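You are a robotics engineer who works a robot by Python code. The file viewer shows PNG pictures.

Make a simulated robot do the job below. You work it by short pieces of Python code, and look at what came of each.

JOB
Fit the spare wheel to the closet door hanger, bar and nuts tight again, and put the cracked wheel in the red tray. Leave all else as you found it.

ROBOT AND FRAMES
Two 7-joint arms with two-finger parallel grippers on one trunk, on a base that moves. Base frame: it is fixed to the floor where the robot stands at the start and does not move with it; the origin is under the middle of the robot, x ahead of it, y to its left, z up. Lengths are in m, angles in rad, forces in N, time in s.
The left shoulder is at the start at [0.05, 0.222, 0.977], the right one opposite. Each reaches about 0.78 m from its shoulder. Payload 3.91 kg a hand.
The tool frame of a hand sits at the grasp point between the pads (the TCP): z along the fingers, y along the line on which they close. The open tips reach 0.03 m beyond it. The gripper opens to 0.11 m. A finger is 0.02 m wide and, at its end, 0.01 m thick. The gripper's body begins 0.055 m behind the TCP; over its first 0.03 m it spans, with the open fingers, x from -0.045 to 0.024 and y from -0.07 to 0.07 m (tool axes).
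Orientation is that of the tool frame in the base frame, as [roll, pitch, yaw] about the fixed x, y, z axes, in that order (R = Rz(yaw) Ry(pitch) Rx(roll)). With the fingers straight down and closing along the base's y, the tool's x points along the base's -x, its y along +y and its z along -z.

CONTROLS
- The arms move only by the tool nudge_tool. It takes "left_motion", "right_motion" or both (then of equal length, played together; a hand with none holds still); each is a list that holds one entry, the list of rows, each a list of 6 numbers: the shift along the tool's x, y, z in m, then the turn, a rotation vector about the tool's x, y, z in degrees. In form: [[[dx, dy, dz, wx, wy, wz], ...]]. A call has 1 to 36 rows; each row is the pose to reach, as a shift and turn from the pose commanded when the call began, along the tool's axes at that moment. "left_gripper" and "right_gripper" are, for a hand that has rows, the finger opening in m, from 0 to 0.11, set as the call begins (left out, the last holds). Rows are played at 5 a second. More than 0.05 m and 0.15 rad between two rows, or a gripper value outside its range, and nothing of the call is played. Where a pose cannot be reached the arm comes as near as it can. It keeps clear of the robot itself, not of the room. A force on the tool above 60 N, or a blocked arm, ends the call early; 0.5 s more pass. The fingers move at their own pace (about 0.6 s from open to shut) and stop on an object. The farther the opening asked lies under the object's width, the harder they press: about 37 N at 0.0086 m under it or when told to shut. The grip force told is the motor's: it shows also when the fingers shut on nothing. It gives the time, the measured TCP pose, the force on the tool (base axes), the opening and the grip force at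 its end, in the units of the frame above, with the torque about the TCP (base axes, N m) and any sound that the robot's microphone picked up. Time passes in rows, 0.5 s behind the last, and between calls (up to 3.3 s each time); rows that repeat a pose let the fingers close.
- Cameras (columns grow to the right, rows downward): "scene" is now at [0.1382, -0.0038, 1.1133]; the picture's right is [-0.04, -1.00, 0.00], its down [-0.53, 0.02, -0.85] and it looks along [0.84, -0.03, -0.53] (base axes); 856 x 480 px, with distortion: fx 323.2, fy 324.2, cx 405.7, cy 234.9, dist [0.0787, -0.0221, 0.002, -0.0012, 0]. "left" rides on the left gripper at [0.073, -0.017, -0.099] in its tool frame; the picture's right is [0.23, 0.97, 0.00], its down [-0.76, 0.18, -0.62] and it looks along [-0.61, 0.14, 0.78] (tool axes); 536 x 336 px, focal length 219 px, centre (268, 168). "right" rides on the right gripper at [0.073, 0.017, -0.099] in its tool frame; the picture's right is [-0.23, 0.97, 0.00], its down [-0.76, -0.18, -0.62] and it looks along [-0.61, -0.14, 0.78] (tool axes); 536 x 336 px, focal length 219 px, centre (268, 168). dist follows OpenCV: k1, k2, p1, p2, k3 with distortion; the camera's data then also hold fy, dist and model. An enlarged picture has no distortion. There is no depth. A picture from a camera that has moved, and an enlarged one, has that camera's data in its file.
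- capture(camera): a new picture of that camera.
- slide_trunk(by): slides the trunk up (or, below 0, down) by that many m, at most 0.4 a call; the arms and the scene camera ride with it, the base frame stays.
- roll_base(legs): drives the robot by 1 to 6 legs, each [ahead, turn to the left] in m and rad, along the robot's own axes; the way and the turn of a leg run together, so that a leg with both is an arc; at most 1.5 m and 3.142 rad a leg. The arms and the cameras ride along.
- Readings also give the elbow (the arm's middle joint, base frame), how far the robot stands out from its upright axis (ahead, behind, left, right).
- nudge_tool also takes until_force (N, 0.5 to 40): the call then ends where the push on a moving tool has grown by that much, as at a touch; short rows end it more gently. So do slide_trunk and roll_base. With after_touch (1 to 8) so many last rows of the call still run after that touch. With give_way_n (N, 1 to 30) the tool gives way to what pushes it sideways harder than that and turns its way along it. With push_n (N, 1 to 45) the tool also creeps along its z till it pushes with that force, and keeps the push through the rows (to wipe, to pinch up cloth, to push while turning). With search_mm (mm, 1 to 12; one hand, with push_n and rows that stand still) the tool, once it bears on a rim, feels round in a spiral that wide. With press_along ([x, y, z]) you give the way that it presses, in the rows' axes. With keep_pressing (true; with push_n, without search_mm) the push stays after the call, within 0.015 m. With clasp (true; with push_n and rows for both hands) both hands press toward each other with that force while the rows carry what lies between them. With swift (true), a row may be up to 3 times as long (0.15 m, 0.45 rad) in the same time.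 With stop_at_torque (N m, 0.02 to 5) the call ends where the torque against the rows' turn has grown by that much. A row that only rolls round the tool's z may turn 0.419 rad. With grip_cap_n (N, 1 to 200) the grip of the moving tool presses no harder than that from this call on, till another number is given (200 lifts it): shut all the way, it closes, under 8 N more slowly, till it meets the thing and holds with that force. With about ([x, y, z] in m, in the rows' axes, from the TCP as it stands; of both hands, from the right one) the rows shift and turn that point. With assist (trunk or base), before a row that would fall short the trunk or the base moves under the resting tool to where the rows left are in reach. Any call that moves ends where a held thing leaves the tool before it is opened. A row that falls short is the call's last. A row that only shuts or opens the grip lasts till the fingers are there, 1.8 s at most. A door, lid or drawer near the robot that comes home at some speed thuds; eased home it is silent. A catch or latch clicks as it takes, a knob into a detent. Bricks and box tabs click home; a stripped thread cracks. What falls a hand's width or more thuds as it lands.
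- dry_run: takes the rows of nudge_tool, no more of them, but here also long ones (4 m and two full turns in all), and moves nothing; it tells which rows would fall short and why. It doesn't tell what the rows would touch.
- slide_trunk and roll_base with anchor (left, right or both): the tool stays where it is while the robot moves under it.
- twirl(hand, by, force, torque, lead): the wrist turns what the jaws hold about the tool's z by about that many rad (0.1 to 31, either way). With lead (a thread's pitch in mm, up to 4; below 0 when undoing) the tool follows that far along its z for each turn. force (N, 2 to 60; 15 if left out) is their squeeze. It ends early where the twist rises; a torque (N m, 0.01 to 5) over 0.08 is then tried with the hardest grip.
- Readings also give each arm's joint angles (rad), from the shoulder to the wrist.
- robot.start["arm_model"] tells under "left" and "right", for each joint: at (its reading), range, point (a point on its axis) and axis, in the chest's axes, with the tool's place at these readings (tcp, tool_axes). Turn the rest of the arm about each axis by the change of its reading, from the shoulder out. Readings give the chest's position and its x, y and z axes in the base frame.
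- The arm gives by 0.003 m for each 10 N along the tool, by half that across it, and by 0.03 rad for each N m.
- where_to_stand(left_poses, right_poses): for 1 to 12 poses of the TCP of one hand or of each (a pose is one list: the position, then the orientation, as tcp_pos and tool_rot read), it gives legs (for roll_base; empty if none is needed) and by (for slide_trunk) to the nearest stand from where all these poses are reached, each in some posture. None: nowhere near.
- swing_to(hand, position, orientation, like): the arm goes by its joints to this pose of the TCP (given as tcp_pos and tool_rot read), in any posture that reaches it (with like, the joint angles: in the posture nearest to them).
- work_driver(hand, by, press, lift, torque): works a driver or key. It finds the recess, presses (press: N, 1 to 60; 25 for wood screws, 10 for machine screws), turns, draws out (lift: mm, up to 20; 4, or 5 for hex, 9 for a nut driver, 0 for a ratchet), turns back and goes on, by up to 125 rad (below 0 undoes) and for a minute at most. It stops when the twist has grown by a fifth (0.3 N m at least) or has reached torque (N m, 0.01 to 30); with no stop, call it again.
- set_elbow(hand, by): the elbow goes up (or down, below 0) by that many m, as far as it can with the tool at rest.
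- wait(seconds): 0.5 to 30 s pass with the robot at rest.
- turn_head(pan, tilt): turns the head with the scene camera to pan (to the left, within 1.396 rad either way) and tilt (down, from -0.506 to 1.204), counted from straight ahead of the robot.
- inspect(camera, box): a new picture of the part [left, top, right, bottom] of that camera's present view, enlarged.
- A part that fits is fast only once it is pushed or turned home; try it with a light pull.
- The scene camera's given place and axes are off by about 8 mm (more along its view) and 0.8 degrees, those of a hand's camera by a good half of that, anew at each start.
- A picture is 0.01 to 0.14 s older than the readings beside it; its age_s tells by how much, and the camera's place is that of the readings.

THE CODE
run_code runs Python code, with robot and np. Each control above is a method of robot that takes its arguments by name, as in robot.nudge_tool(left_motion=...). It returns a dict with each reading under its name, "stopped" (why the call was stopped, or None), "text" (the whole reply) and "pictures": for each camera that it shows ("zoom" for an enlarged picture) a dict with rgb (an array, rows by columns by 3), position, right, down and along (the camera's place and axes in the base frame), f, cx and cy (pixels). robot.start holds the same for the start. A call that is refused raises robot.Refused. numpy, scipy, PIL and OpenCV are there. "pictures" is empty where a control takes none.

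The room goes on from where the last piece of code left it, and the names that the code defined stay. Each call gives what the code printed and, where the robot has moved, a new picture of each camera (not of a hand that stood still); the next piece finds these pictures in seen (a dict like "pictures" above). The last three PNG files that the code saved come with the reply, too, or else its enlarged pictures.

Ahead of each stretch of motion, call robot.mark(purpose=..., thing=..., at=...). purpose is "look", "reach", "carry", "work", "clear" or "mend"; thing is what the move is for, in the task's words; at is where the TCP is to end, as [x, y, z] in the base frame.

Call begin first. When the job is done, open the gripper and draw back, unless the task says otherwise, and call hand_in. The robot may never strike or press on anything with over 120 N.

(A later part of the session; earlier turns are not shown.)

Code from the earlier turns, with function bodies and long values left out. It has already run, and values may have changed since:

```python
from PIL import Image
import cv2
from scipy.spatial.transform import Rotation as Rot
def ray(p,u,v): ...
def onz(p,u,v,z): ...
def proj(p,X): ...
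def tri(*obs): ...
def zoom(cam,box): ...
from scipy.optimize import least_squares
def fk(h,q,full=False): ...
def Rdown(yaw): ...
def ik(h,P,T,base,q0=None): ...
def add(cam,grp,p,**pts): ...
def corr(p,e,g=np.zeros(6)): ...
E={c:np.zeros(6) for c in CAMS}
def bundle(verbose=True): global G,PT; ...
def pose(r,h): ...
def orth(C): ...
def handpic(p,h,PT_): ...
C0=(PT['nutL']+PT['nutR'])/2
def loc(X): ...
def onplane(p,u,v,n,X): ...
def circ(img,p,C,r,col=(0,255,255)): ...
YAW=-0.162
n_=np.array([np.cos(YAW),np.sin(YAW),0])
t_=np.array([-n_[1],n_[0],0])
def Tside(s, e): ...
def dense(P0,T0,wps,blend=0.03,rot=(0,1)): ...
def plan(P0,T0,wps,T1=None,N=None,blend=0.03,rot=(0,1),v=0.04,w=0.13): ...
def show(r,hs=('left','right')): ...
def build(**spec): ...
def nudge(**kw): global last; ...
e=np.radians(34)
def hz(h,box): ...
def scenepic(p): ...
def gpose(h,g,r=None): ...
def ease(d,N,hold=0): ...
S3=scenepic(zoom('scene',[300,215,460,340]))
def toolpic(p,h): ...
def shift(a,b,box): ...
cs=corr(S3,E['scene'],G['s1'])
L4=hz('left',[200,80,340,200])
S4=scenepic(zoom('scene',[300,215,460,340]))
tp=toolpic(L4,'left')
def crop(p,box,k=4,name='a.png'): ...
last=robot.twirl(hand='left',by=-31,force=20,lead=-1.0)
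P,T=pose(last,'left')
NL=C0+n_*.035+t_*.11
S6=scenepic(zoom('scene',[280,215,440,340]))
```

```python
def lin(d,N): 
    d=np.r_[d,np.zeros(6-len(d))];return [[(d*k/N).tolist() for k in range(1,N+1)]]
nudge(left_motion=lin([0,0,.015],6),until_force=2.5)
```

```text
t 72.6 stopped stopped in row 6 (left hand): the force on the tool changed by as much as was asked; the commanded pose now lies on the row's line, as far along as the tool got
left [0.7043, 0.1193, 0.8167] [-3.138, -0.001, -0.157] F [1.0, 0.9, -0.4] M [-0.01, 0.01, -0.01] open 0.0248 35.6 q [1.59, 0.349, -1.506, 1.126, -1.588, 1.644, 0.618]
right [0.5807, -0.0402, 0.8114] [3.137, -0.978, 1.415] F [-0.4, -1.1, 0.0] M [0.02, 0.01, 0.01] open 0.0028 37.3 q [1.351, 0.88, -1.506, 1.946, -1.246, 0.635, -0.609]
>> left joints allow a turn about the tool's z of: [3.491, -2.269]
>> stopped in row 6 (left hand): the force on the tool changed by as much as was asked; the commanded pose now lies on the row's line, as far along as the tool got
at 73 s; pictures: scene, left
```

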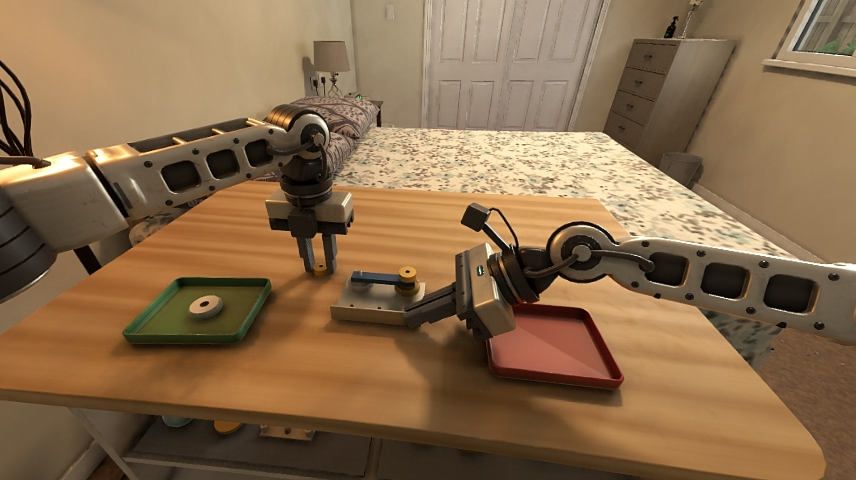

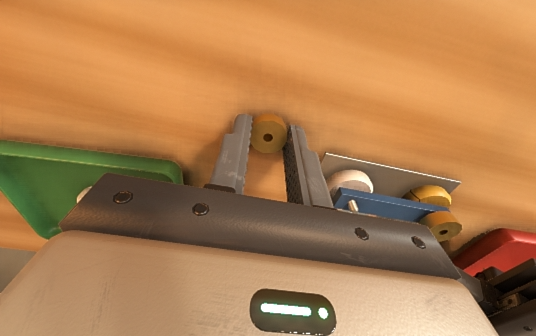

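```python
S7=scenepic(zoom('scene',[280,215,440,340]));crop(S7,(200,150,400,270))
print(proj(corr(S7,E['scene'],G['s1']),pose(last,'left')[0]-[0,0,.0235]))
print(shift(S6,S7,(255,160,295,200)))
```

```text
[274.2552 194.2216]
[-4.2616 -5.0103]
at 73 s; pictures: a.png
```

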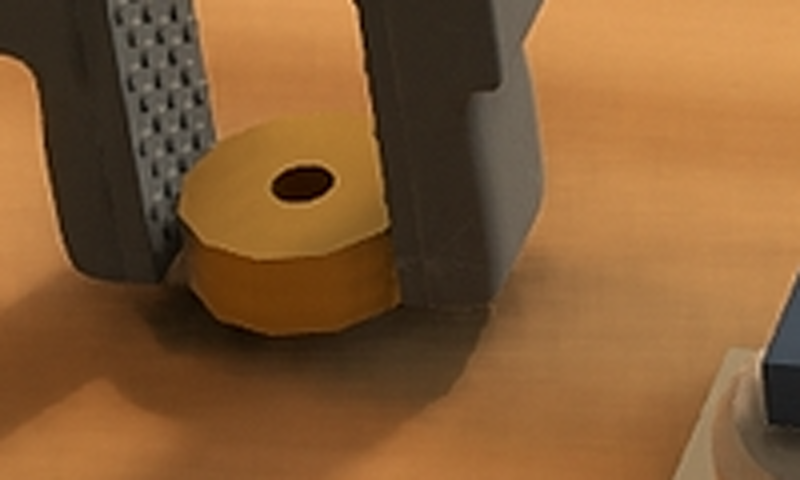

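```python
setL=pose(last,'left');holdR=pose(last,'right')
Z6=[[[0]*6]]
robot.mark(purpose='clear',thing="left nut and hanger's flange",at=setL[0].tolist())
nudge(left_motion=Z6,right_motion=Z6,left_gripper=.034,right_gripper=.038)
S8=scenepic(zoom('scene',[280,215,440,340]));L8=hz('left',[200,80,340,200])
print('flange',shift(S7,S8,(300,335,420,415)),'nutR',shift(S7,S8,(565,190,655,270)))
sh=np.array([.0009,0,0])
TL=Tside(1,e);FM=(PT['ftl']+PT['ftr'])/2+n_*.0015+sh
tipL=FM+t_*.044;tipL[2]=.7945;PLs=tipL-TL[:,2]*.03
PRn=PT['nutR']+sh+[0,0,.05]
Pl,Tl=pose(last,'left');Pr,Tr=pose(last,'right')
kw=build(left=dict(wps=[Pl+[0,0,.055],PLs+[0,0,.06]+t_*.025,PLs],T1=TL,rot=(.08,.9),w=.148),right=dict(wps=[Pr+[0,0,.07],PRn+[0,0,.015],PRn],T1=Rdown(YAW-2.094),rot=(.1,1),w=.148))
print(len(kw['left_motion'][0]),robot.dry_run(**kw)['text'])
print('body low edge',[PLs+TL@[-.045,y,-.055] for y in(-.07,.07)])
```

```text
t 73.1 stopped None
left [0.7042, 0.1193, 0.8166] [-3.138, -0.001, -0.157] F [-0.2, -0.6, -0.1] M [-0.01, -0.02, -0.03] open 0.0338 0.0 q [1.59, 0.349, -1.506, 1.126, -1.588, 1.644, 0.618]
right [0.5806, -0.0402, 0.8115] [3.137, -0.978, 1.415] F [-1.0, -0.2, 0.0] M [0.0, -0.01, 0.01] open 0.0375 0.2 q [1.351, 0.88, -1.504, 1.946, -1.248, 0.635, -0.609]
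>> left_mean force: [-0.2, 0.04, -0.03]
>> right_mean force: [-0.05, 0.05, -0.45]
>> left joints allow a turn about the tool's z of: [3.491, -2.269]
>> right joints allow a turn about the tool's z of: [5.061, -2.443]
flange [0.0252 0.0984] nutR [0.0199 0.0463]
23 every row is in reach
body low edge [array([0.6836, 0.1523, 0.8047]), array([0.5454, 0.1749, 0.8047])]
at 73 s; pictures: scene, right, left, 059_zoom.png, 060_zoom.png
```

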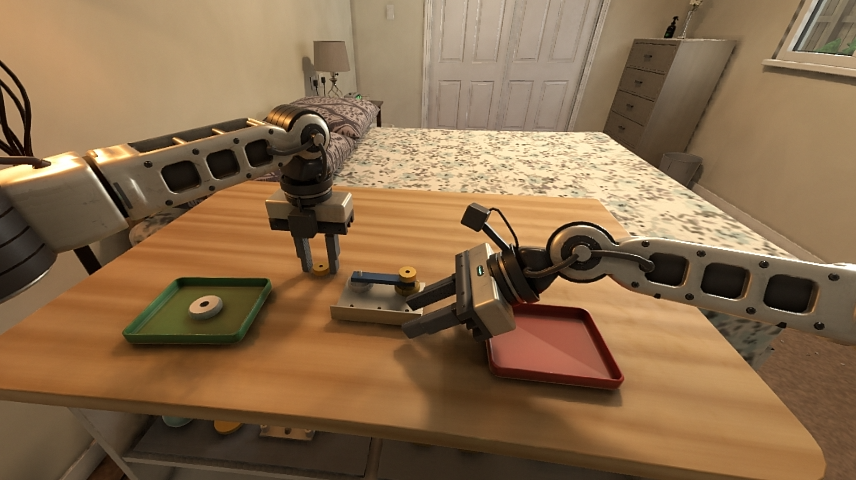

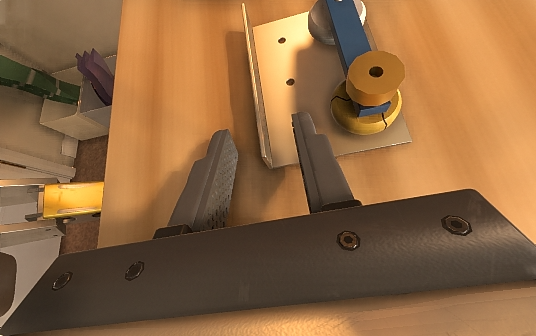

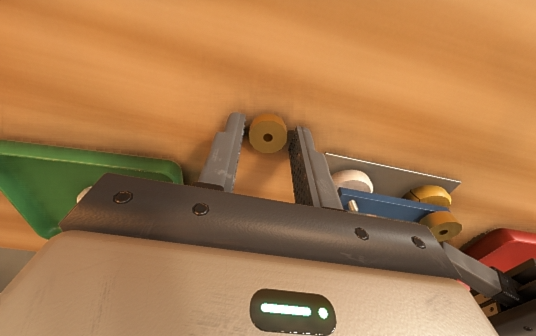

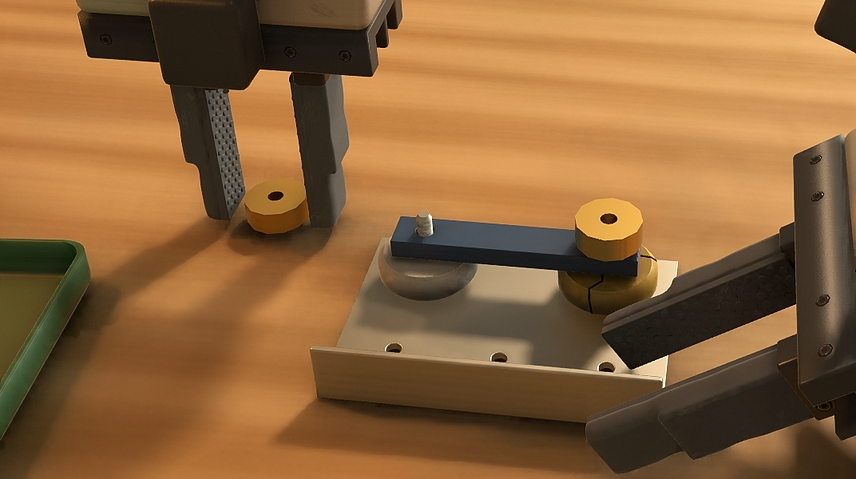

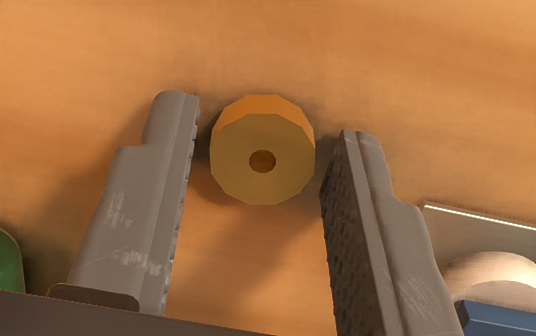

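```python
robot.mark(purpose='reach',thing="hanger's flange (left hand) and right nut (right hand)",at=PRn.tolist())
nudge(**kw)
print(PLs,PRn)
L9=hz('left',[105,0,305,175]);R9=hz('right',[170,30,380,170]);S9=scenepic(zoom('scene',[300,215,460,340]))
for p,c in((L9,'left'),(R9,'right'),(S9,'scene')):
    print(c,{n:proj(corr(p,E[c]),PT[n]+sh).round(1).tolist() for n in ['nutR','hL','hM','hR','ftl','ftr','rr','rl']})
```

```text
t 78.2 stopped None
left [0.6033, 0.0944, 0.809] [3.138, -0.984, -1.735] F [0.4, 0.0, 0.1] M [-0.01, -0.03, -0.01] open 0.0338 0.1 q [1.056, 0.777, -1.035, 1.6, -1.065, 1.236, -1.124]
right [0.6478, -0.0181, 0.8689] [3.14, 0.003, 0.885] F [-0.2, 0.1, -0.5] M [0.01, 0.01, -0.03] open 0.0375 0.1 q [1.854, 0.182, -1.735, 1.236, -1.274, 1.562, 0.145]
>> left joints allow a turn about the tool's z of: [1.92, -4.887]
>> right joints allow a turn about the tool's z of: [2.967, -3.142]
[0.6031 0.0937 0.8113] [ 0.6483 -0.0198  0.8704]
left {'nutR': [255.3, -27.4], 'hL': [327.4, 244.1], 'hM': [343.7, 158.9], 'hR': [358.6, 84.3], 'ftl': [392.8, 288.1], 'ftr': [429.3, 19.3], 'rr': [221.6, 10.6], 'rl': [135.7, 263.5]}
right {'nutR': [245.0, 222.1], 'hL': [-16.3, 87.5], 'hM': [89.9, 176.1], 'hR': [176.4, 249.8], 'ftl': [-158.7, 111.2], 'ftr': [172.0, 350.3], 'rr': [345.6, 175.3], 'rl': [31.7, -175.3]}
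scene {'nutR': [532.2, 216.6], 'hL': [317.8, 348.0], 'hM': [422.9, 357.0], 'hR': [529.9, 365.7], 'ftl': [234.7, 348.3], 'ftr': [585.7, 377.9], 'rr': [600.8, 259.9], 'rl': [304.9, 237.9]}
at 78 s; pictures: scene, right, left, 064_zoom.png, 065_zoom.png, 066_zoom.png
```

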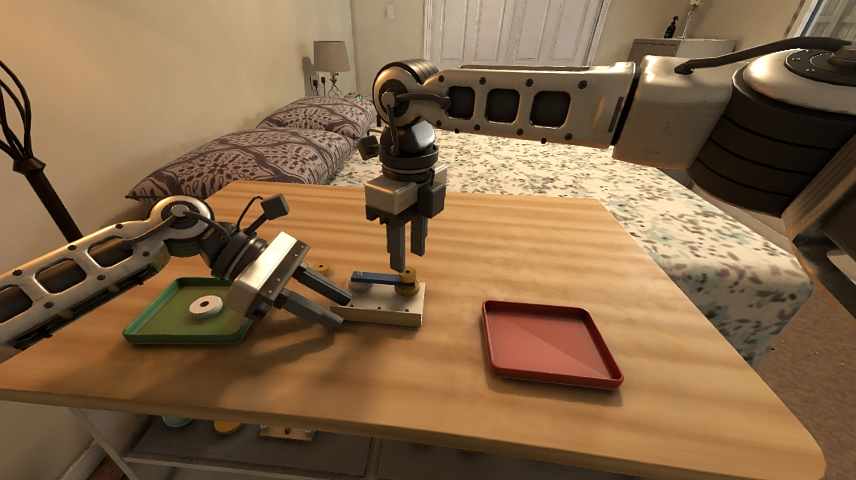

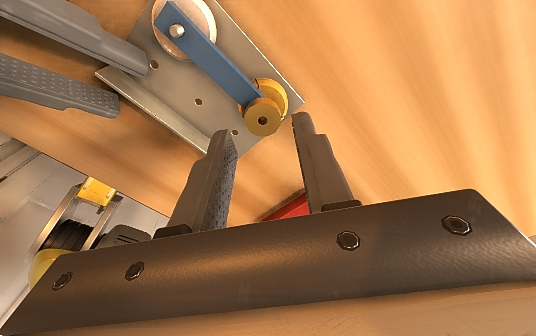

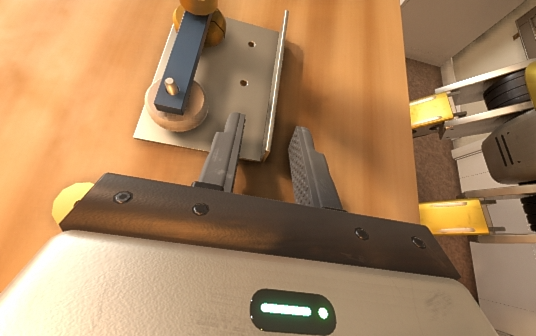

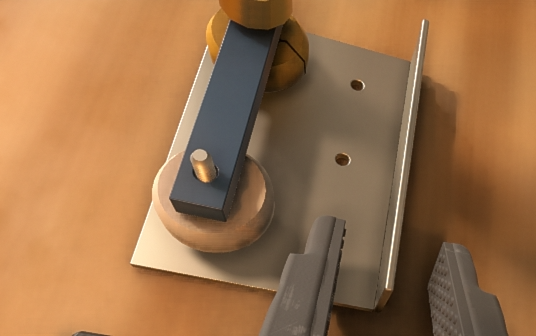

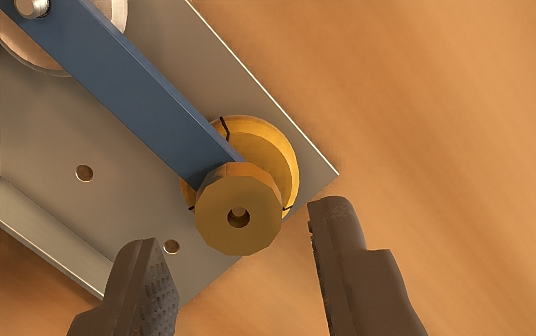

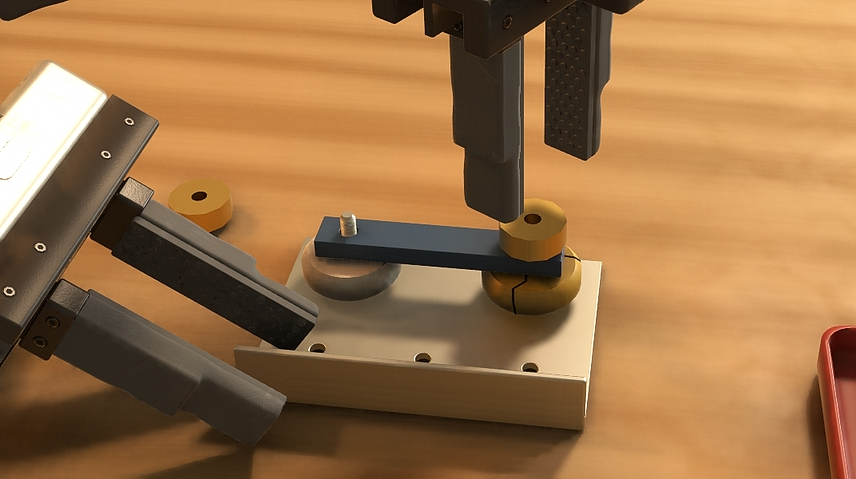

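```python
C1=(PT['nutL']+PT['nutR'])/2;C1[2]=0
HM={k:np.array([(PT[k]-C1)@n_,(PT[k]-C1)@t_,PT[k][2]]) for k in ['nutL','nutR','hL','hM','hR','ftl','ftr','fbl','fbr','rr','rl']}
print(HM)
HM.update(nutL=np.array([0,.036,.8204]),nutR=np.array([0,-.036,.8204]),hL=np.array([-.0399,.04,.7824]),hM=np.array([-.0399,0,.7824]),hR=np.array([-.0399,-.04,.7824]),rr=np.array([.0235,-.0618,.7822]),rl=np.array([.0235,.0618,.7822]))
def hfit(p,cam,zs=.0015,**pts):
    c=corr(p,E[cam],G['s1'] if cam=='scene' else np.zeros(6))
    W=lambda x,X:Rot.from_euler('z',x[3]).as_matrix()@np.array(X)+x[:3]
    f=lambda x:np.r_[np.ravel([proj(c,W(x,HM[k]))-uv for k,uv in pts.items()]),x[2]/zs]
    s=least_squares(f,np.r_[C1,YAW],x_scale=.001);print(cam,'hanger',s.x,'res',np.abs(s.fun).max().round(1))
    return lambda X:W(s.x,HM[X] if isinstance(X,str) else X)
def intool(h,X):
    P,T=pose(last,h);return T.T@(X-P)
Hl=hfit(L9,'left',hM=(343,159.5),hR=(357.5,85),ftl=(393,288),ftr=(429,20),rl=(131,265))
Hr=hfit(R9,'right',nutR=(238.5,217),hM=(84,173),hR=(171.5,247),rr=(339,174))
Hs=hfit(S9,'scene',zs=1e-4,nutR=(532,218.5),hL=(318,349.5),hM=(423,358.5),hR=(530,368),ftl=(235,349),ftr=(585,380),rr=(601,261.5),fbr=(584,430))
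print('flange in left',intool('left',Hl([-.0613,.05,.795])),intool('left',Hl([-.0613,-.05,.795])))
print('nut in right',intool('right',Hr('nutR')))
```

```text
{'nutL': array([-0.0001,  0.036 ,  0.8204]), 'nutR': array([ 0.0001, -0.036 ,  0.8204]), 'hL': array([-0.04  ,  0.0399,  0.7823]), 'hM': array([-0.0399,  0.    ,  0.7823]), 'hR': array([-0.0401, -0.04  ,  0.7828]), 'ftl': array([-0.0643,  0.0615,  0.803 ]), 'ftr': array([-0.0644, -0.0618,  0.8036]), 'fbl': array([-0.0644,  0.0618,  0.7796]), 'fbr': array([-0.0647, -0.0616,  0.7801]), 'rr': array([ 0.0243, -0.0617,  0.7816]), 'rl': array([0.0229, 0.0621, 0.782 ])}
left hanger [ 0.6544  0.0167  0.0006 -0.1595] res 1.6
right hanger [ 0.6538  0.0181 -0.0001 -0.1589] res 1.0
scene hanger [ 0.6535  0.0156 -0.     -0.1645] res 0.9
flange in left [-0.0009 -0.0017  0.0229] [ 0.0545 -0.0025  0.1061]
nut in right [ 0.0008 -0.0003  0.0486]
at 78 s; pictures: none, as the robot has not moved
```

```python
robot.mark(purpose='reach',thing="right nut, with the hanger's flange held",at=[.648,-.019,.8412])
nudge(right_motion=ease([.0008,-.0003,.0278],5),left_motion=ease([.0008,0,-.0005],1,4),left_gripper=0.0,right_gripper=.033)
R10=hz('right',[196,80,336,200]);S10=scenepic(zoom('scene',[300,215,460,340]))
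print('flange',shift(S9,S10,(400,345,600,440)),'stud',shift(S9,S10,(310,205,400,300)))
```

```text
t 79.7 stopped None
left [0.6035, 0.0933, 0.8096] [3.136, -0.979, -1.731] F [0.4, 0.6, -0.9] M [0.13, -0.02, 0.05] open 0.0027 36.7 q [1.058, 0.778, -1.037, 1.602, -1.068, 1.236, -1.117]
right [0.6486, -0.0205, 0.8436] [3.138, 0.003, 0.885] F [0.1, -0.3, -0.3] M [-0.02, 0.02, -0.01] open 0.0324 0.0 q [1.827, 0.183, -1.78, 1.258, -1.285, 1.503, 0.154]
>> left joints allow a turn about the tool's z of: [1.92, -4.887]
>> right joints allow a turn about the tool's z of: [2.967, -3.142]
flange [-0.2196 -0.103 ] stud [ 0.4478 -0.9424]
at 80 s; pictures: scene, right, left, 069_zoom.png, 070_zoom.png
```

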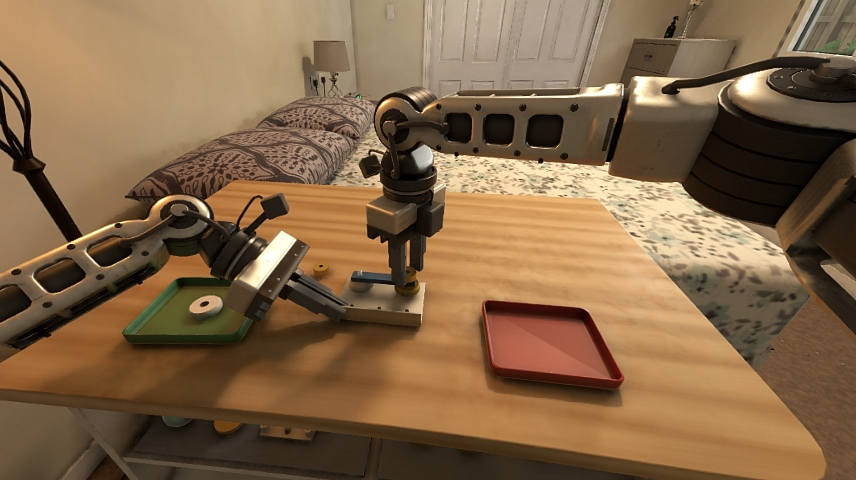

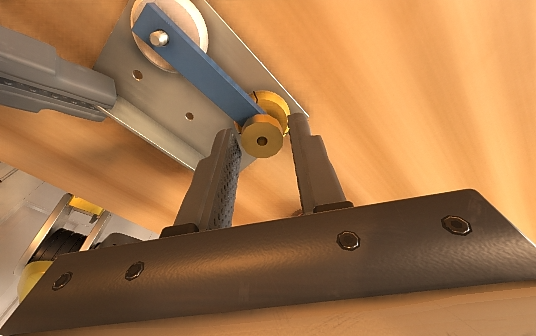

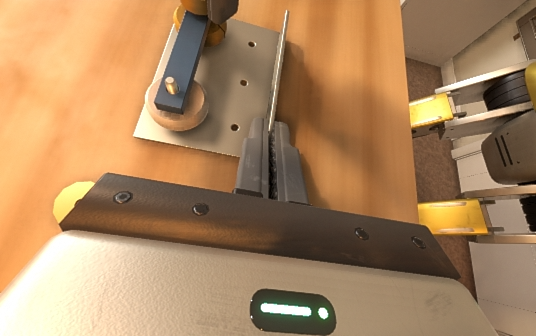

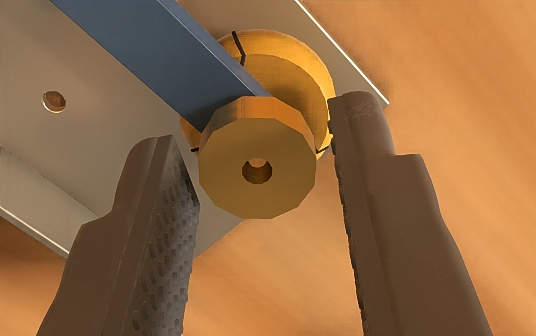

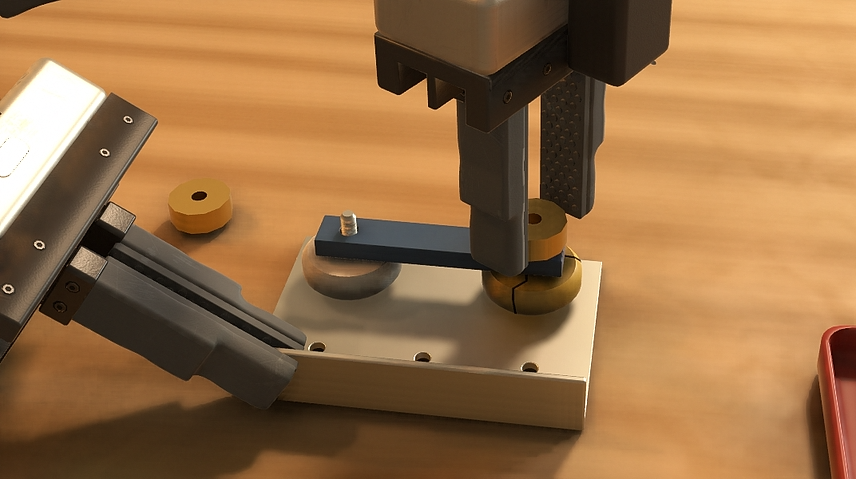

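```python
tp=toolpic(R10,'right')
for zz_ in (.021,.022,.023): print(zz_,onz(tp,257,171,zz_),np.linalg.norm(onz(tp,198.5,171,zz_)-onz(tp,315.5,169,zz_)))
Hr=hfit(R10,'right',nutR=(257,171),hM=(53.5,101.5),rr=(389,103));d=intool('right',Hr('nutR'));print(d)
if np.hypot(*d[:2])<.0015:
    robot.mark(purpose='work',thing='right nut',at=[.648,-.02,.849])
    last=robot.twirl(hand='right',by=-31,force=25,lead=-1.0);show(last)
    R11=hz('right',[196,80,336,200]);S11=scenepic(zoom('scene',[300,215,460,340]))
```

```text
0.021 [ 0.0014 -0.0001  0.021 ] 0.02470642540031777
0.022 [ 0.0008 -0.0003  0.022 ] 0.024928022681823883
0.023 [ 0.0002 -0.0004  0.023 ] 0.02514961996333
right hanger [ 0.6544  0.0156  0.0007 -0.1626] res 0.5
[ 0.0004 -0.0005  0.0225]
t 136.0 stopped it has come off its thread and is still held
left [0.6033, 0.0934, 0.8092] [3.135, -0.982, -1.735] F [0.0, 1.3, 0.1] M [0.06, 0.03, -0.01] open 0.0027 36.8 q [1.056, 0.777, -1.035, 1.6, -1.065, 1.239, -1.122]
right [0.6472, -0.0189, 0.851] [-3.137, 0.012, -2.603] F [1.0, 0.0, -0.3] M [-0.02, -0.02, 0.0] open 0.0247 21.3 q [1.641, 0.201, -1.457, 1.278, -1.553, 1.703, -2.599]
>> fingers rolled: -27.925
>> strokes: 10
at 136 s; pictures: scene, right, 073_zoom.png, 074_zoom.png
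```

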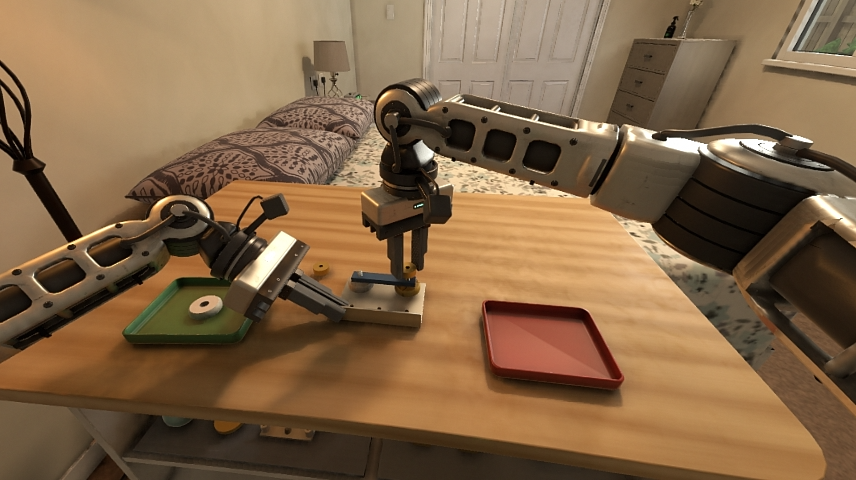

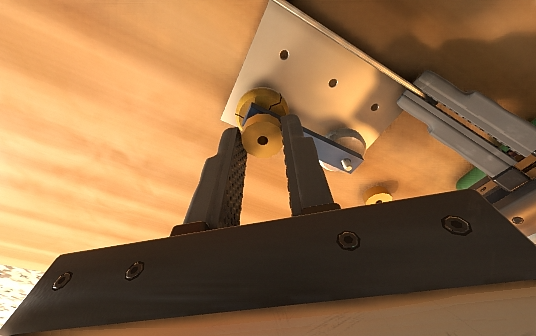

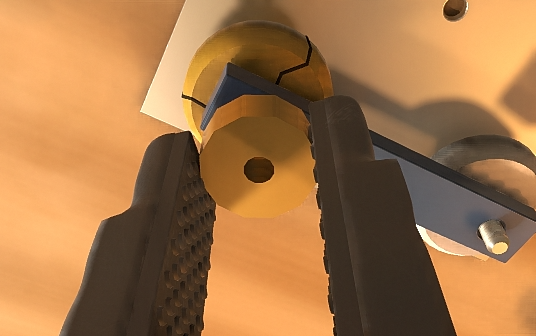

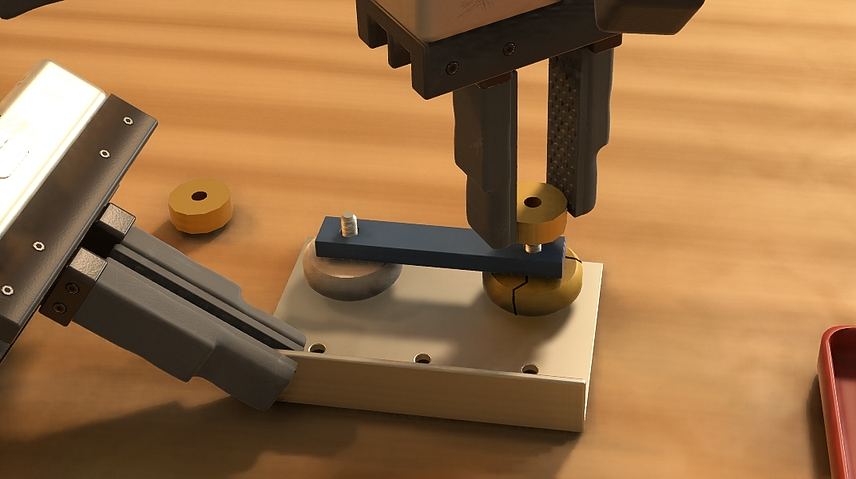

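```python
offR=pose(last,'right')
P,T=pose(last,'right');NR=C0+n_*.035-t_*.11;NR[2]=.821
robot.mark(purpose='carry',thing='right nut',at=[NR[0],NR[1],.815])
nudge(**build(right=dict(wps=[P+[0,0,.025],NR+[0,0,.045],NR],T1=Rdown(YAW),rot=(.1,.95),blend=.02,v=.025)))
nudge(right_motion=lin([0,0,.012],8),until_force=2.5)
R12=hz('right',[196,80,336,200]);S12=scenepic(zoom('scene',[320,215,500,340]));L12=hz('left',[105,0,305,175])
```

```text
t 138.3 stopped None
left [0.6033, 0.0933, 0.8092] [3.138, -0.984, -1.733] F [-0.3, 0.4, -0.9] M [0.04, 0.01, 0.0] open 0.0027 37.0 q [1.056, 0.777, -1.035, 1.6, -1.065, 1.237, -1.122]
right [0.6691, -0.0986, 0.822] [3.141, 0.004, 2.98] F [0.4, 0.7, -0.2] M [-0.04, -0.03, 0.01] open 0.0244 36.1 q [1.587, 0.389, -1.48, 1.319, -1.583, 1.667, -2.053]
>> right joints allow a turn about the tool's z of: [5.061, -0.873]
t 140.1 stopped stopped in row 6 (right hand): the force on the tool changed by as much as was asked; the commanded pose now lies on the row's line, as far along as the tool got
left [0.6033, 0.0933, 0.8092] [3.137, -0.982, -1.735] F [0.2, 0.5, -0.4] M [0.08, -0.01, 0.04] open 0.0027 36.8 q [1.056, 0.777, -1.035, 1.6, -1.065, 1.237, -1.122]
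right [0.6712, -0.0991, 0.8156] [3.141, 0.004, 2.982] F [0.1, -0.9, 0.3] M [-0.03, -0.02, -0.03] open 0.0244 36.1 q [1.576, 0.387, -1.485, 1.316, -1.59, 1.655, -2.056]
>> right joints allow a turn about the tool's z of: [5.061, -0.873]
>> stopped in row 6 (right hand): the force on the tool changed by as much as was asked; the commanded pose now lies on the row's line, as far along as the tool got
at 140 s; pictures: scene, right, 078_zoom.png, 079_zoom.png, 080_zoom.png
```

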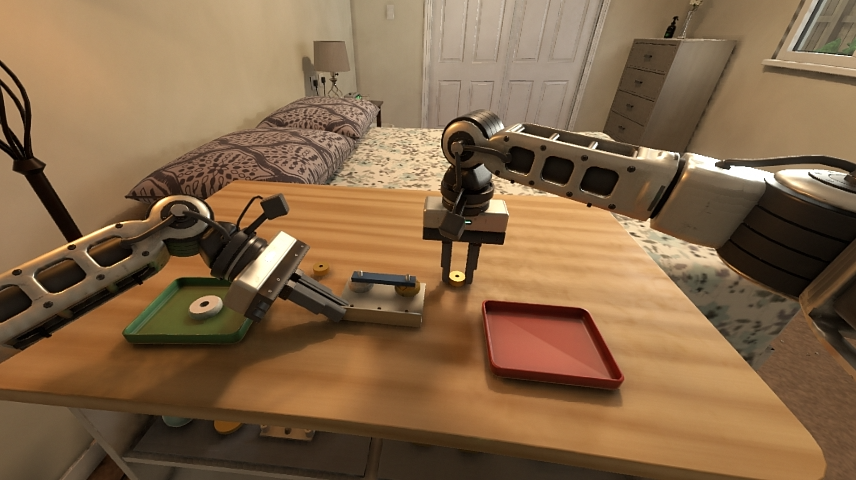

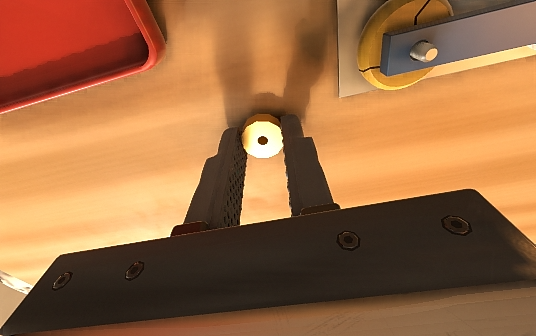

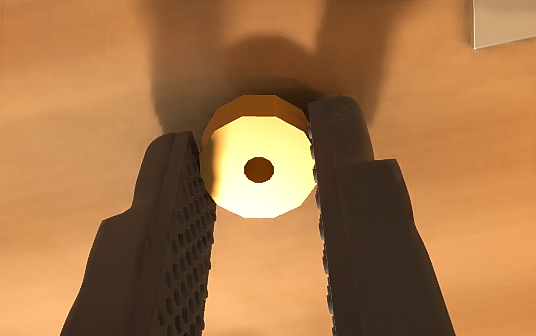

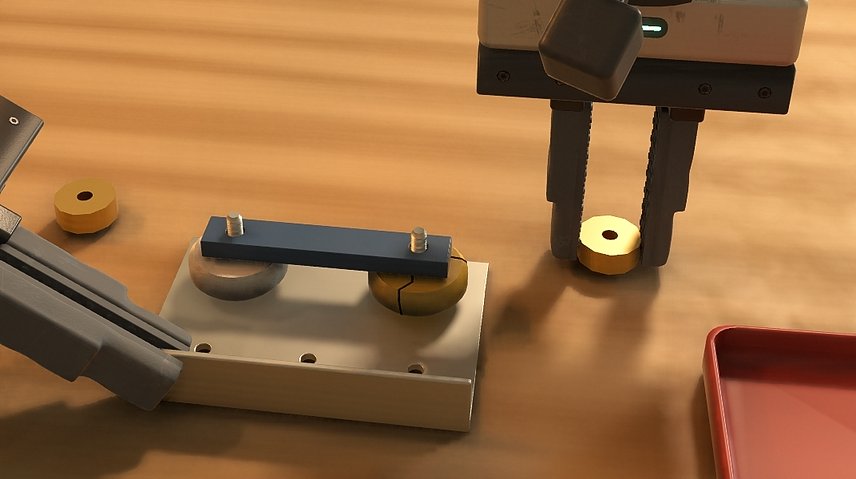

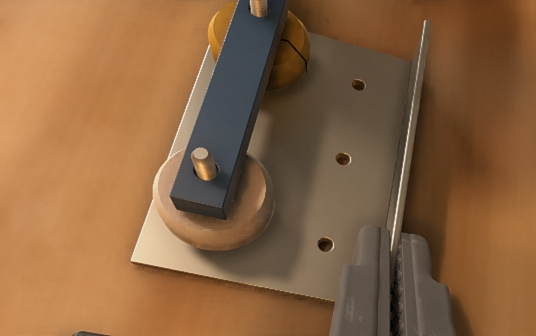

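```python
setR=pose(last,'right')
Hs=hfit(S12,'scene',zs=1e-4,hL=(203,348.5),hM=(308,358.5),hR=(416,369),ftr=(471,381),rr=(488,263),fbr=(470,431))
Hl=hfit(L12,'left',hL=(325.5,244.5),hM=(343.5,159),hR=(359,84.5),ftr=(429.5,20),rl=(131.5,262))
def hinv(H,X):
    o=H([0,0,0]);M=np.array([H(v)-o for v in np.eye(3)]).T;return M.T@(X-o)
def inH(H,p):
    o=H([0,0,0]);M=np.array([H(v)-o for v in np.eye(3)]).T;q=dict(p);q['position']=M.T@(p['position']-o)
    for k in('right','down','along'):q[k]=M.T@p[k]
    return q
a=inH(Hs,corr(S12,E['scene'],G['s1']));b=inH(Hl,corr(L12,E['left']))
for nm,u,v in [('stud',(234,216),(200,155)),('tlf',(201,238),(224,210)),('tlr',(210,217),(169,199)),('blf',(202,255),(226,221))]: print(nm,tri((a,*u),(b,*v)))
print(onz(a,448,259,.808),onz(a,451,237,.808),onz(a,419,231,.816))
Rz=hz('right',[340,0,480,105]);crop(L12,(140,120,290,260),name='a.png');Image.fromarray(Rz['rgb']).save('b.png')
```

```text
scene hanger [ 0.6531  0.0152  0.     -0.1699] res 1.5
left hanger [ 0.6542  0.0149  0.0004 -0.1699] res 0.7
stud (array([0.0004, 0.036 , 0.8145]), [0.00014432236310316207, 0.0001443223631032171])
tlf (array([-0.008 ,  0.0481,  0.8081]), [0.0008294118130180337, 0.0008294118130180569])
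tlr (array([0.0081, 0.0484, 0.8066]), [2.6710160379729056e-05, 2.6710160379699826e-05])
blf (array([-0.0076,  0.048 ,  0.8   ]), [0.00015837014045501152, 0.00015837014045498468])
[-0.0069 -0.048   0.808 ] [ 0.0063 -0.0478  0.808 ] [-0.0016 -0.0363  0.816 ]
at 140 s; pictures: a.png, b.png
```

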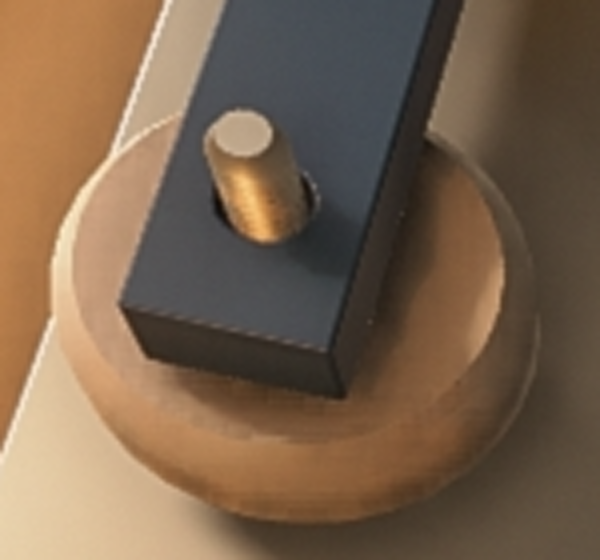

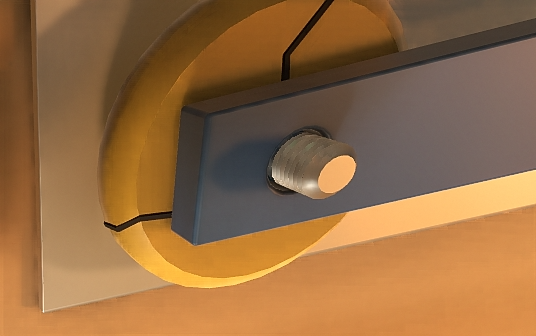

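```python
HM.update(sL=np.array([0,.036,.8145]),sR=np.array([0,-.036,.8145]))
robot.mark(purpose='clear',thing='right nut',at=setR[0].tolist())
nudge(right_motion=Z6,right_gripper=.034)
P,T=pose(last,'right');B=(Hs([0,0,.827])+Hl([0,0,.827]))/2
kw=build(right=dict(wps=[P+[0,0,.05],B+[0,0,.045],B],T1=Rdown(-.169-np.pi/2),rot=(.1,.88),blend=.025,w=.148))
t=robot.dry_run(**kw)['text'];print(t,B)
if t.startswith('every'):
    robot.mark(purpose='reach',thing='bar',at=B.tolist())
    nudge(**kw)
    R13=hz('right',[110,20,390,210]);S13=scenepic(zoom('scene',[320,215,500,340]));L13=hz('left',[105,0,305,175])
```

```text
t 140.7 stopped None
left [0.6033, 0.0933, 0.8092] [3.135, -0.981, -1.733] F [0.3, 0.0, 0.4] M [-0.04, -0.01, -0.04] open 0.0027 36.8 q [1.056, 0.777, -1.035, 1.6, -1.065, 1.237, -1.122]
right [0.6712, -0.0991, 0.8155] [3.141, 0.004, 2.982] F [0.6, 1.0, 0.6] M [-0.01, 0.01, -0.02] open 0.0345 0.1 q [1.576, 0.387, -1.485, 1.316, -1.59, 1.655, -2.056]
>> left_mean force: [0.03, 0.19, 0.15]
>> right_mean force: [-0.16, 0.02, -0.18]
>> right joints allow a turn about the tool's z of: [5.061, -0.873]
every row is in reach [0.6536 0.015  0.8272]
t 145.3 stopped None
left [0.6033, 0.0933, 0.8092] [3.135, -0.981, -1.733] F [0.1, 1.1, 0.0] M [-0.1, 0.08, 0.06] open 0.0027 37.0 q [1.056, 0.777, -1.035, 1.6, -1.065, 1.237, -1.122]
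right [0.6528, 0.0153, 0.8272] [-3.136, 0.002, 1.403] F [0.4, -0.5, 0.0] M [0.01, 0.0, 0.0] open 0.0345 0.0 q [1.614, 0.079, -1.499, 1.138, -1.56, 1.662, -0.339]
>> right joints allow a turn about the tool's z of: [3.316, -2.618]
at 145 s; pictures: scene, right, 086_zoom.png, 087_zoom.png, 088_zoom.png
```

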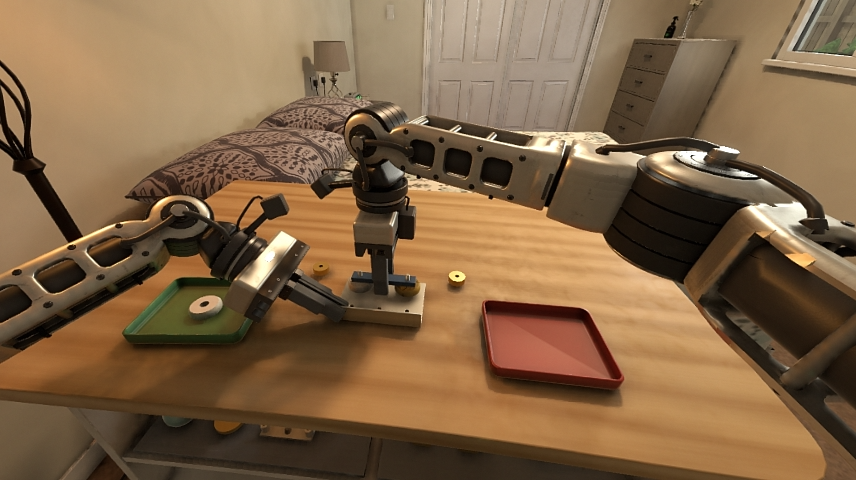

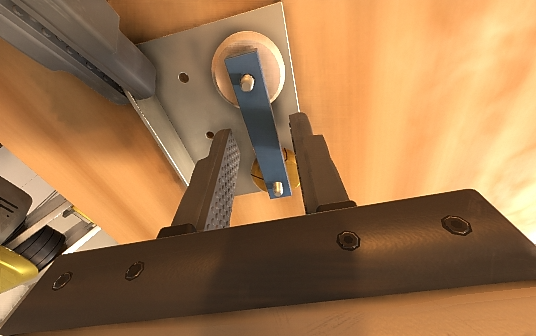

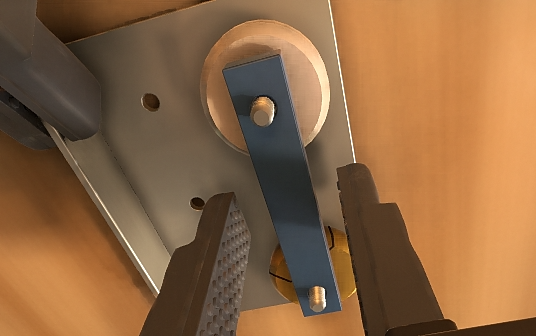

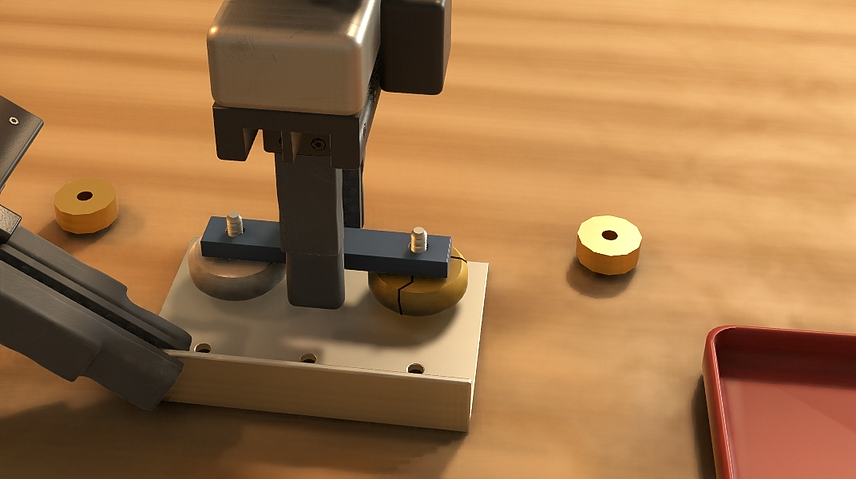

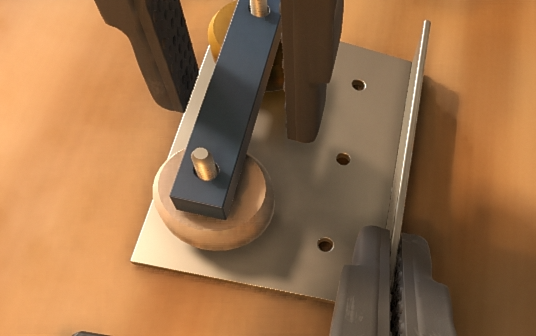

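```python
Hr=hfit(R13,'right',sL=(261,117.5),sR=(317.5,305.5),hL=(151,101.5),hM=(197,204))
print(intool('right',Hr('sL')),intool('right',Hr('sR')))
base=(.149,0,0,.9775)
for yw in (YAW+np.pi/2,YAW+.8,YAW):
  for P in ([.647,-.02,.82],[.555,-.165,.82],[.555,-.165,.87],[.622,.258,.82]):
    print(round(yw,2),P,*ik('left',P,Rdown(yw),base,[1.6,.3,-1.5,1.3,-1.5,1.6,-1]))
for P in ([.62,-.36,.88],[.68,-.34,.88]): print(*ik('right',P,Rdown(YAW-np.pi/2),base,last['right_joint angles']))
```

```text
right hanger [ 0.6542  0.0157 -0.0003 -0.1699] res 0.8
[0.0366 0.0014 0.0129] [-0.0354  0.0013  0.0131]
1.41 [0.647, -0.02, 0.82] [ 1.6254  0.08   -1.5422  1.1705 -1.5333  1.6224 -0.6405] 1.1943790431712496e-06 4.4001297915564594e-05 [0.4968 0.2261 0.9944]
1.41 [0.555, -0.165, 0.82] [ 1.6391 -0.3103 -1.5397  1.0491 -1.5193  1.6121 -0.3713] 2.9483348906406143e-06 8.477914392426505e-05 [0.4756 0.1123 0.9971]
1.41 [0.555, -0.165, 0.87] [ 1.7395 -0.3224 -1.4855  1.0062 -1.4517  1.6824 -0.3907] 3.3696100006739695e-06 9.173794971668373e-05 [0.4708 0.109  1.0256]
1.41 [0.622, 0.258, 0.82] [ 1.61    0.8945 -1.5194  1.6553 -1.5392  1.6505 -0.9701] 3.5056442179675163e-06 6.389554428492073e-05 [0.4006 0.4419 0.9865]
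0.64 [0.647, -0.02, 0.82] [ 1.6217  0.0799 -1.5362  1.1706 -1.539   1.6262 -1.4111] 3.1197216471069017e-06 7.064741096362687e-05 [0.4969 0.2261 0.9934]
0.64 [0.555, -0.165, 0.82] [ 1.6341 -0.3104 -1.5327  1.0492 -1.5278  1.617  -1.1418] 4.901619511923982e-06 9.456875409727046e-05 [0.4757 0.1123 0.9958]
0.64 [0.555, -0.165, 0.87] [ 1.7285 -0.3233 -1.4696  1.0063 -1.4708  1.6931 -1.1602] 5.654592402276147e-06 0.0001153978501680896 [0.4712 0.1088 1.0229]
0.64 [0.622, 0.258, 0.82] [ 1.6054  0.8944 -1.513   1.6552 -1.5419  1.6535 -1.7408] 3.3939489510992905e-06 9.312735567354017e-05 [0.4007 0.4418 0.9857]
-0.16 [0.647, -0.02, 0.82] [ 1.6189  0.0798 -1.5316  1.1705 -1.5434  1.6291 -2.211 ] 6.232376717928541e-06 0.00016456816835863696 [0.4969 0.2261 0.9927]
-0.16 [0.555, -0.165, 0.82] [ 1.6303 -0.3105 -1.5276  1.0492 -1.5341  1.6207 -1.9416] 8.00534938512098e-06 0.00017637998479081286 [0.4758 0.1123 0.9949]
-0.16 [0.555, -0.165, 0.87] [ 1.7203 -0.3241 -1.4577  1.0063 -1.4852  1.7011 -1.9594] 8.923857277858147e-06 0.00019504399243451054 [0.4714 0.1086 1.0209]
-0.16 [0.622, 0.258, 0.82] [ 1.6013  0.8942 -1.5075  1.6551 -1.5443  1.6561 -2.5407] 5.093874551675754e-06 0.00017353901943240608 [0.4008 0.4418 0.985 ]
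[ 1.6878  1.0502 -1.431   1.5176 -1.5241  1.8147 -0.9315] 4.525350006752701e-06 9.160892302047797e-05 [ 0.3627 -0.4706  0.9996]
[ 1.7     0.8304 -1.4655  1.2147 -1.5583  1.7891 -1.0184] 2.9427201719249627e-06 7.711929767070958e-05 [ 0.4124 -0.4286  1.0074]
at 145 s; pictures: none, as the robot has not moved
```

```python
nudge(right_motion=[[[0,.0014,0,0,0,0]]*3],right_gripper=0.0)
barpose=pose(last,'right')
R14=hz('right',[110,20,390,210])
robot.mark(purpose='carry',thing='bar',at=(barpose[0]+[0,0,.028]).tolist())
nudge(right_motion=lin([0,0,-.028],7),until_force=10)
R15=hz('right',[110,20,390,210]);S15=scenepic(zoom('scene',[320,215,500,340]));L15=hz('left',[105,0,305,175])
```

```text
t 146.0 stopped None
left [0.603, 0.0933, 0.8092] [3.137, -0.983, -1.735] F [-0.8, 0.4, 0.3] M [0.2, -0.04, -0.01] open 0.0027 37.2 q [1.056, 0.777, -1.035, 1.6, -1.065, 1.239, -1.124]
right [0.6535, 0.0155, 0.828] [-3.136, 0.002, 1.403] F [0.1, 0.4, -0.2] M [0.01, -0.01, -0.01] open 0.0148 37.1 q [1.614, 0.075, -1.499, 1.133, -1.56, 1.662, -0.342]
>> left_mean force: [-0.91, 0.16, 0.3]
>> right_mean force: [0.66, -0.16, 0.03]
>> right joints allow a turn about the tool's z of: [3.316, -2.618]
t 147.8 stopped None
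left [0.6032, 0.0933, 0.8092] [3.137, -0.983, -1.735] F [-0.7, -0.2, 2.4] M [0.18, -0.01, 0.0] open 0.0027 37.0 q [1.056, 0.777, -1.035, 1.6, -1.065, 1.237, -1.124]
right [0.6536, 0.0151, 0.856] [-3.136, 0.002, 1.403] F [0.7, 0.7, 0.6] M [0.01, -0.01, 0.0] open 0.0148 36.9 q [1.662, 0.066, -1.473, 1.108, -1.531, 1.707, -0.351]
>> right joints allow a turn about the tool's z of: [3.316, -2.618]
at 148 s; pictures: scene, right, 093_zoom.png, 094_zoom.png, 095_zoom.png
```

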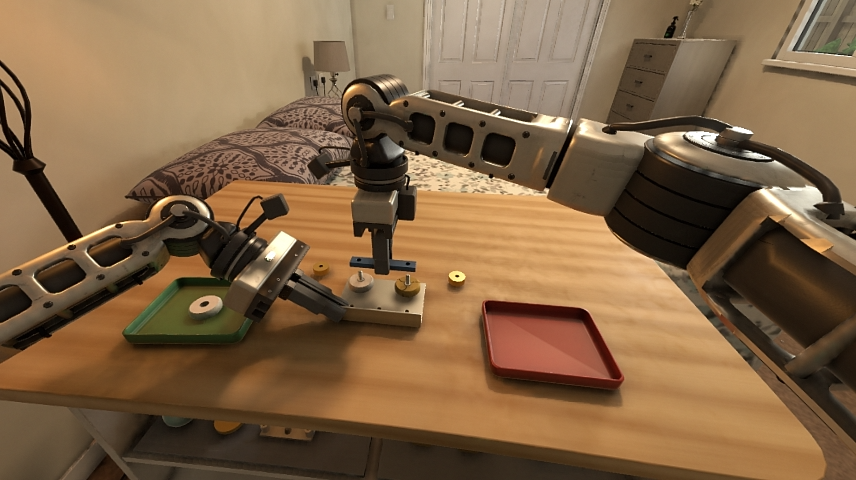

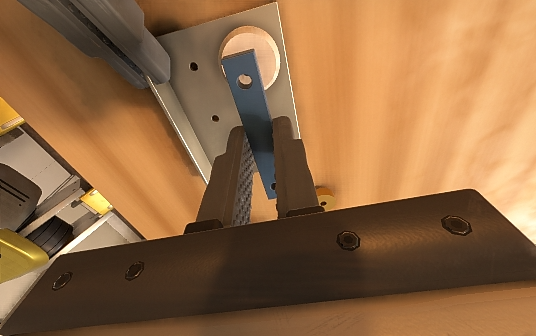

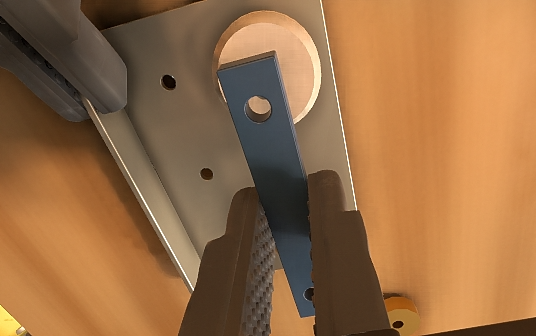

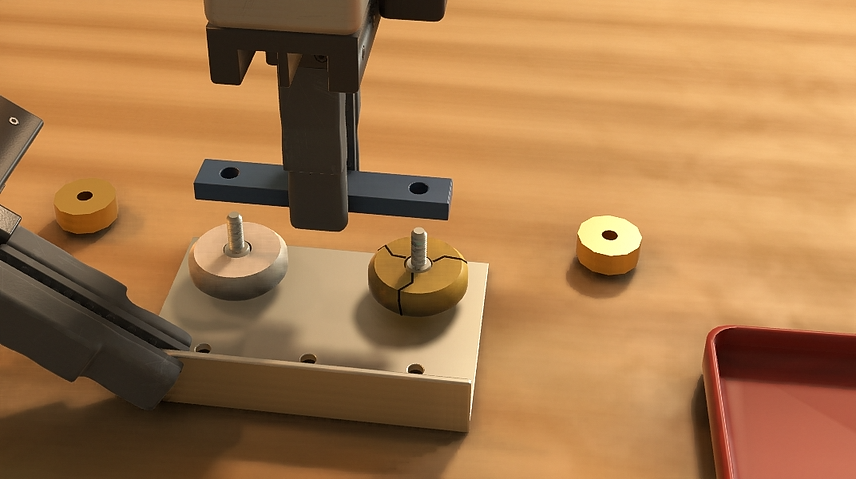

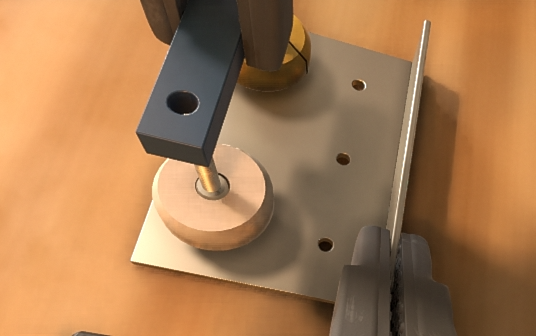

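```python
holdL=pose(last,'left')
Pl,Tl=pose(last,'left');Pr,Tr=pose(last,'right')
W=Hl([0,-.036,.856]);TW=Rdown(-.169+np.pi/2);WAIT=np.array([.69,-.30,.86])
kw=build(left=dict(wps=[Pl+[0,0,.065],W+[0,0,.012],W],T1=TW,rot=(.12,1),v=.025),right=dict(wps=[WAIT]))
N=len(kw['left_motion'][0]);rr=plan(Pr,Tr,[WAIT],N=N-1).tolist()
kw['right_motion']=[rr+[rr[-1]]*3];kw['left_motion']=[[[0]*6]*2+kw['left_motion'][0]]
t=robot.dry_run(**kw)['text'];print(t,N,W)
print([round((Pl+Tl@a[:3]-Pr-Tr@b[:3])[1],3) for a,b in zip(kw['left_motion'][0],kw['right_motion'][0])])
if t.startswith('every'):
    robot.mark(purpose='reach',thing='cracked wheel',at=W.tolist())
    nudge(**kw,left_gripper=.036)
    L16=hz('left',[160,30,370,200]);S16=scenepic(zoom('scene',[320,215,500,340]))
```

```text
every row is in reach 13 [ 0.6481 -0.0206  0.8564]
[np.float64(0.084), np.float64(0.102), np.float64(0.127), np.float64(0.16), np.float64(0.197), np.float64(0.235), np.float64(0.267), np.float64(0.285), np.float64(0.298), np.float64(0.305), np.float64(0.304), np.float64(0.295), np.float64(0.283), np.float64(0.279), np.float64(0.279)]
t 151.1 stopped None
left [0.6492, -0.0207, 0.8574] [-3.141, 0.0, -1.737] F [0.3, -0.1, -0.6] M [-0.04, -0.01, 0.01] open 0.0354 0.2 q [1.655, 0.066, -1.457, 1.136, -1.545, 1.712, -0.661]
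right [0.6891, -0.2988, 0.8594] [-3.136, 0.002, 1.403] F [-0.5, -0.8, -0.1] M [-0.01, -0.01, 0.02] open 0.0148 37.4 q [1.651, 0.754, -1.456, 1.227, -1.573, 1.756, -0.923]
>> left joints allow a turn about the tool's z of: [2.269, -3.665]
>> right joints allow a turn about the tool's z of: [3.84, -1.92]
at 151 s; pictures: scene, right, left, 099_zoom.png, 100_zoom.png
```

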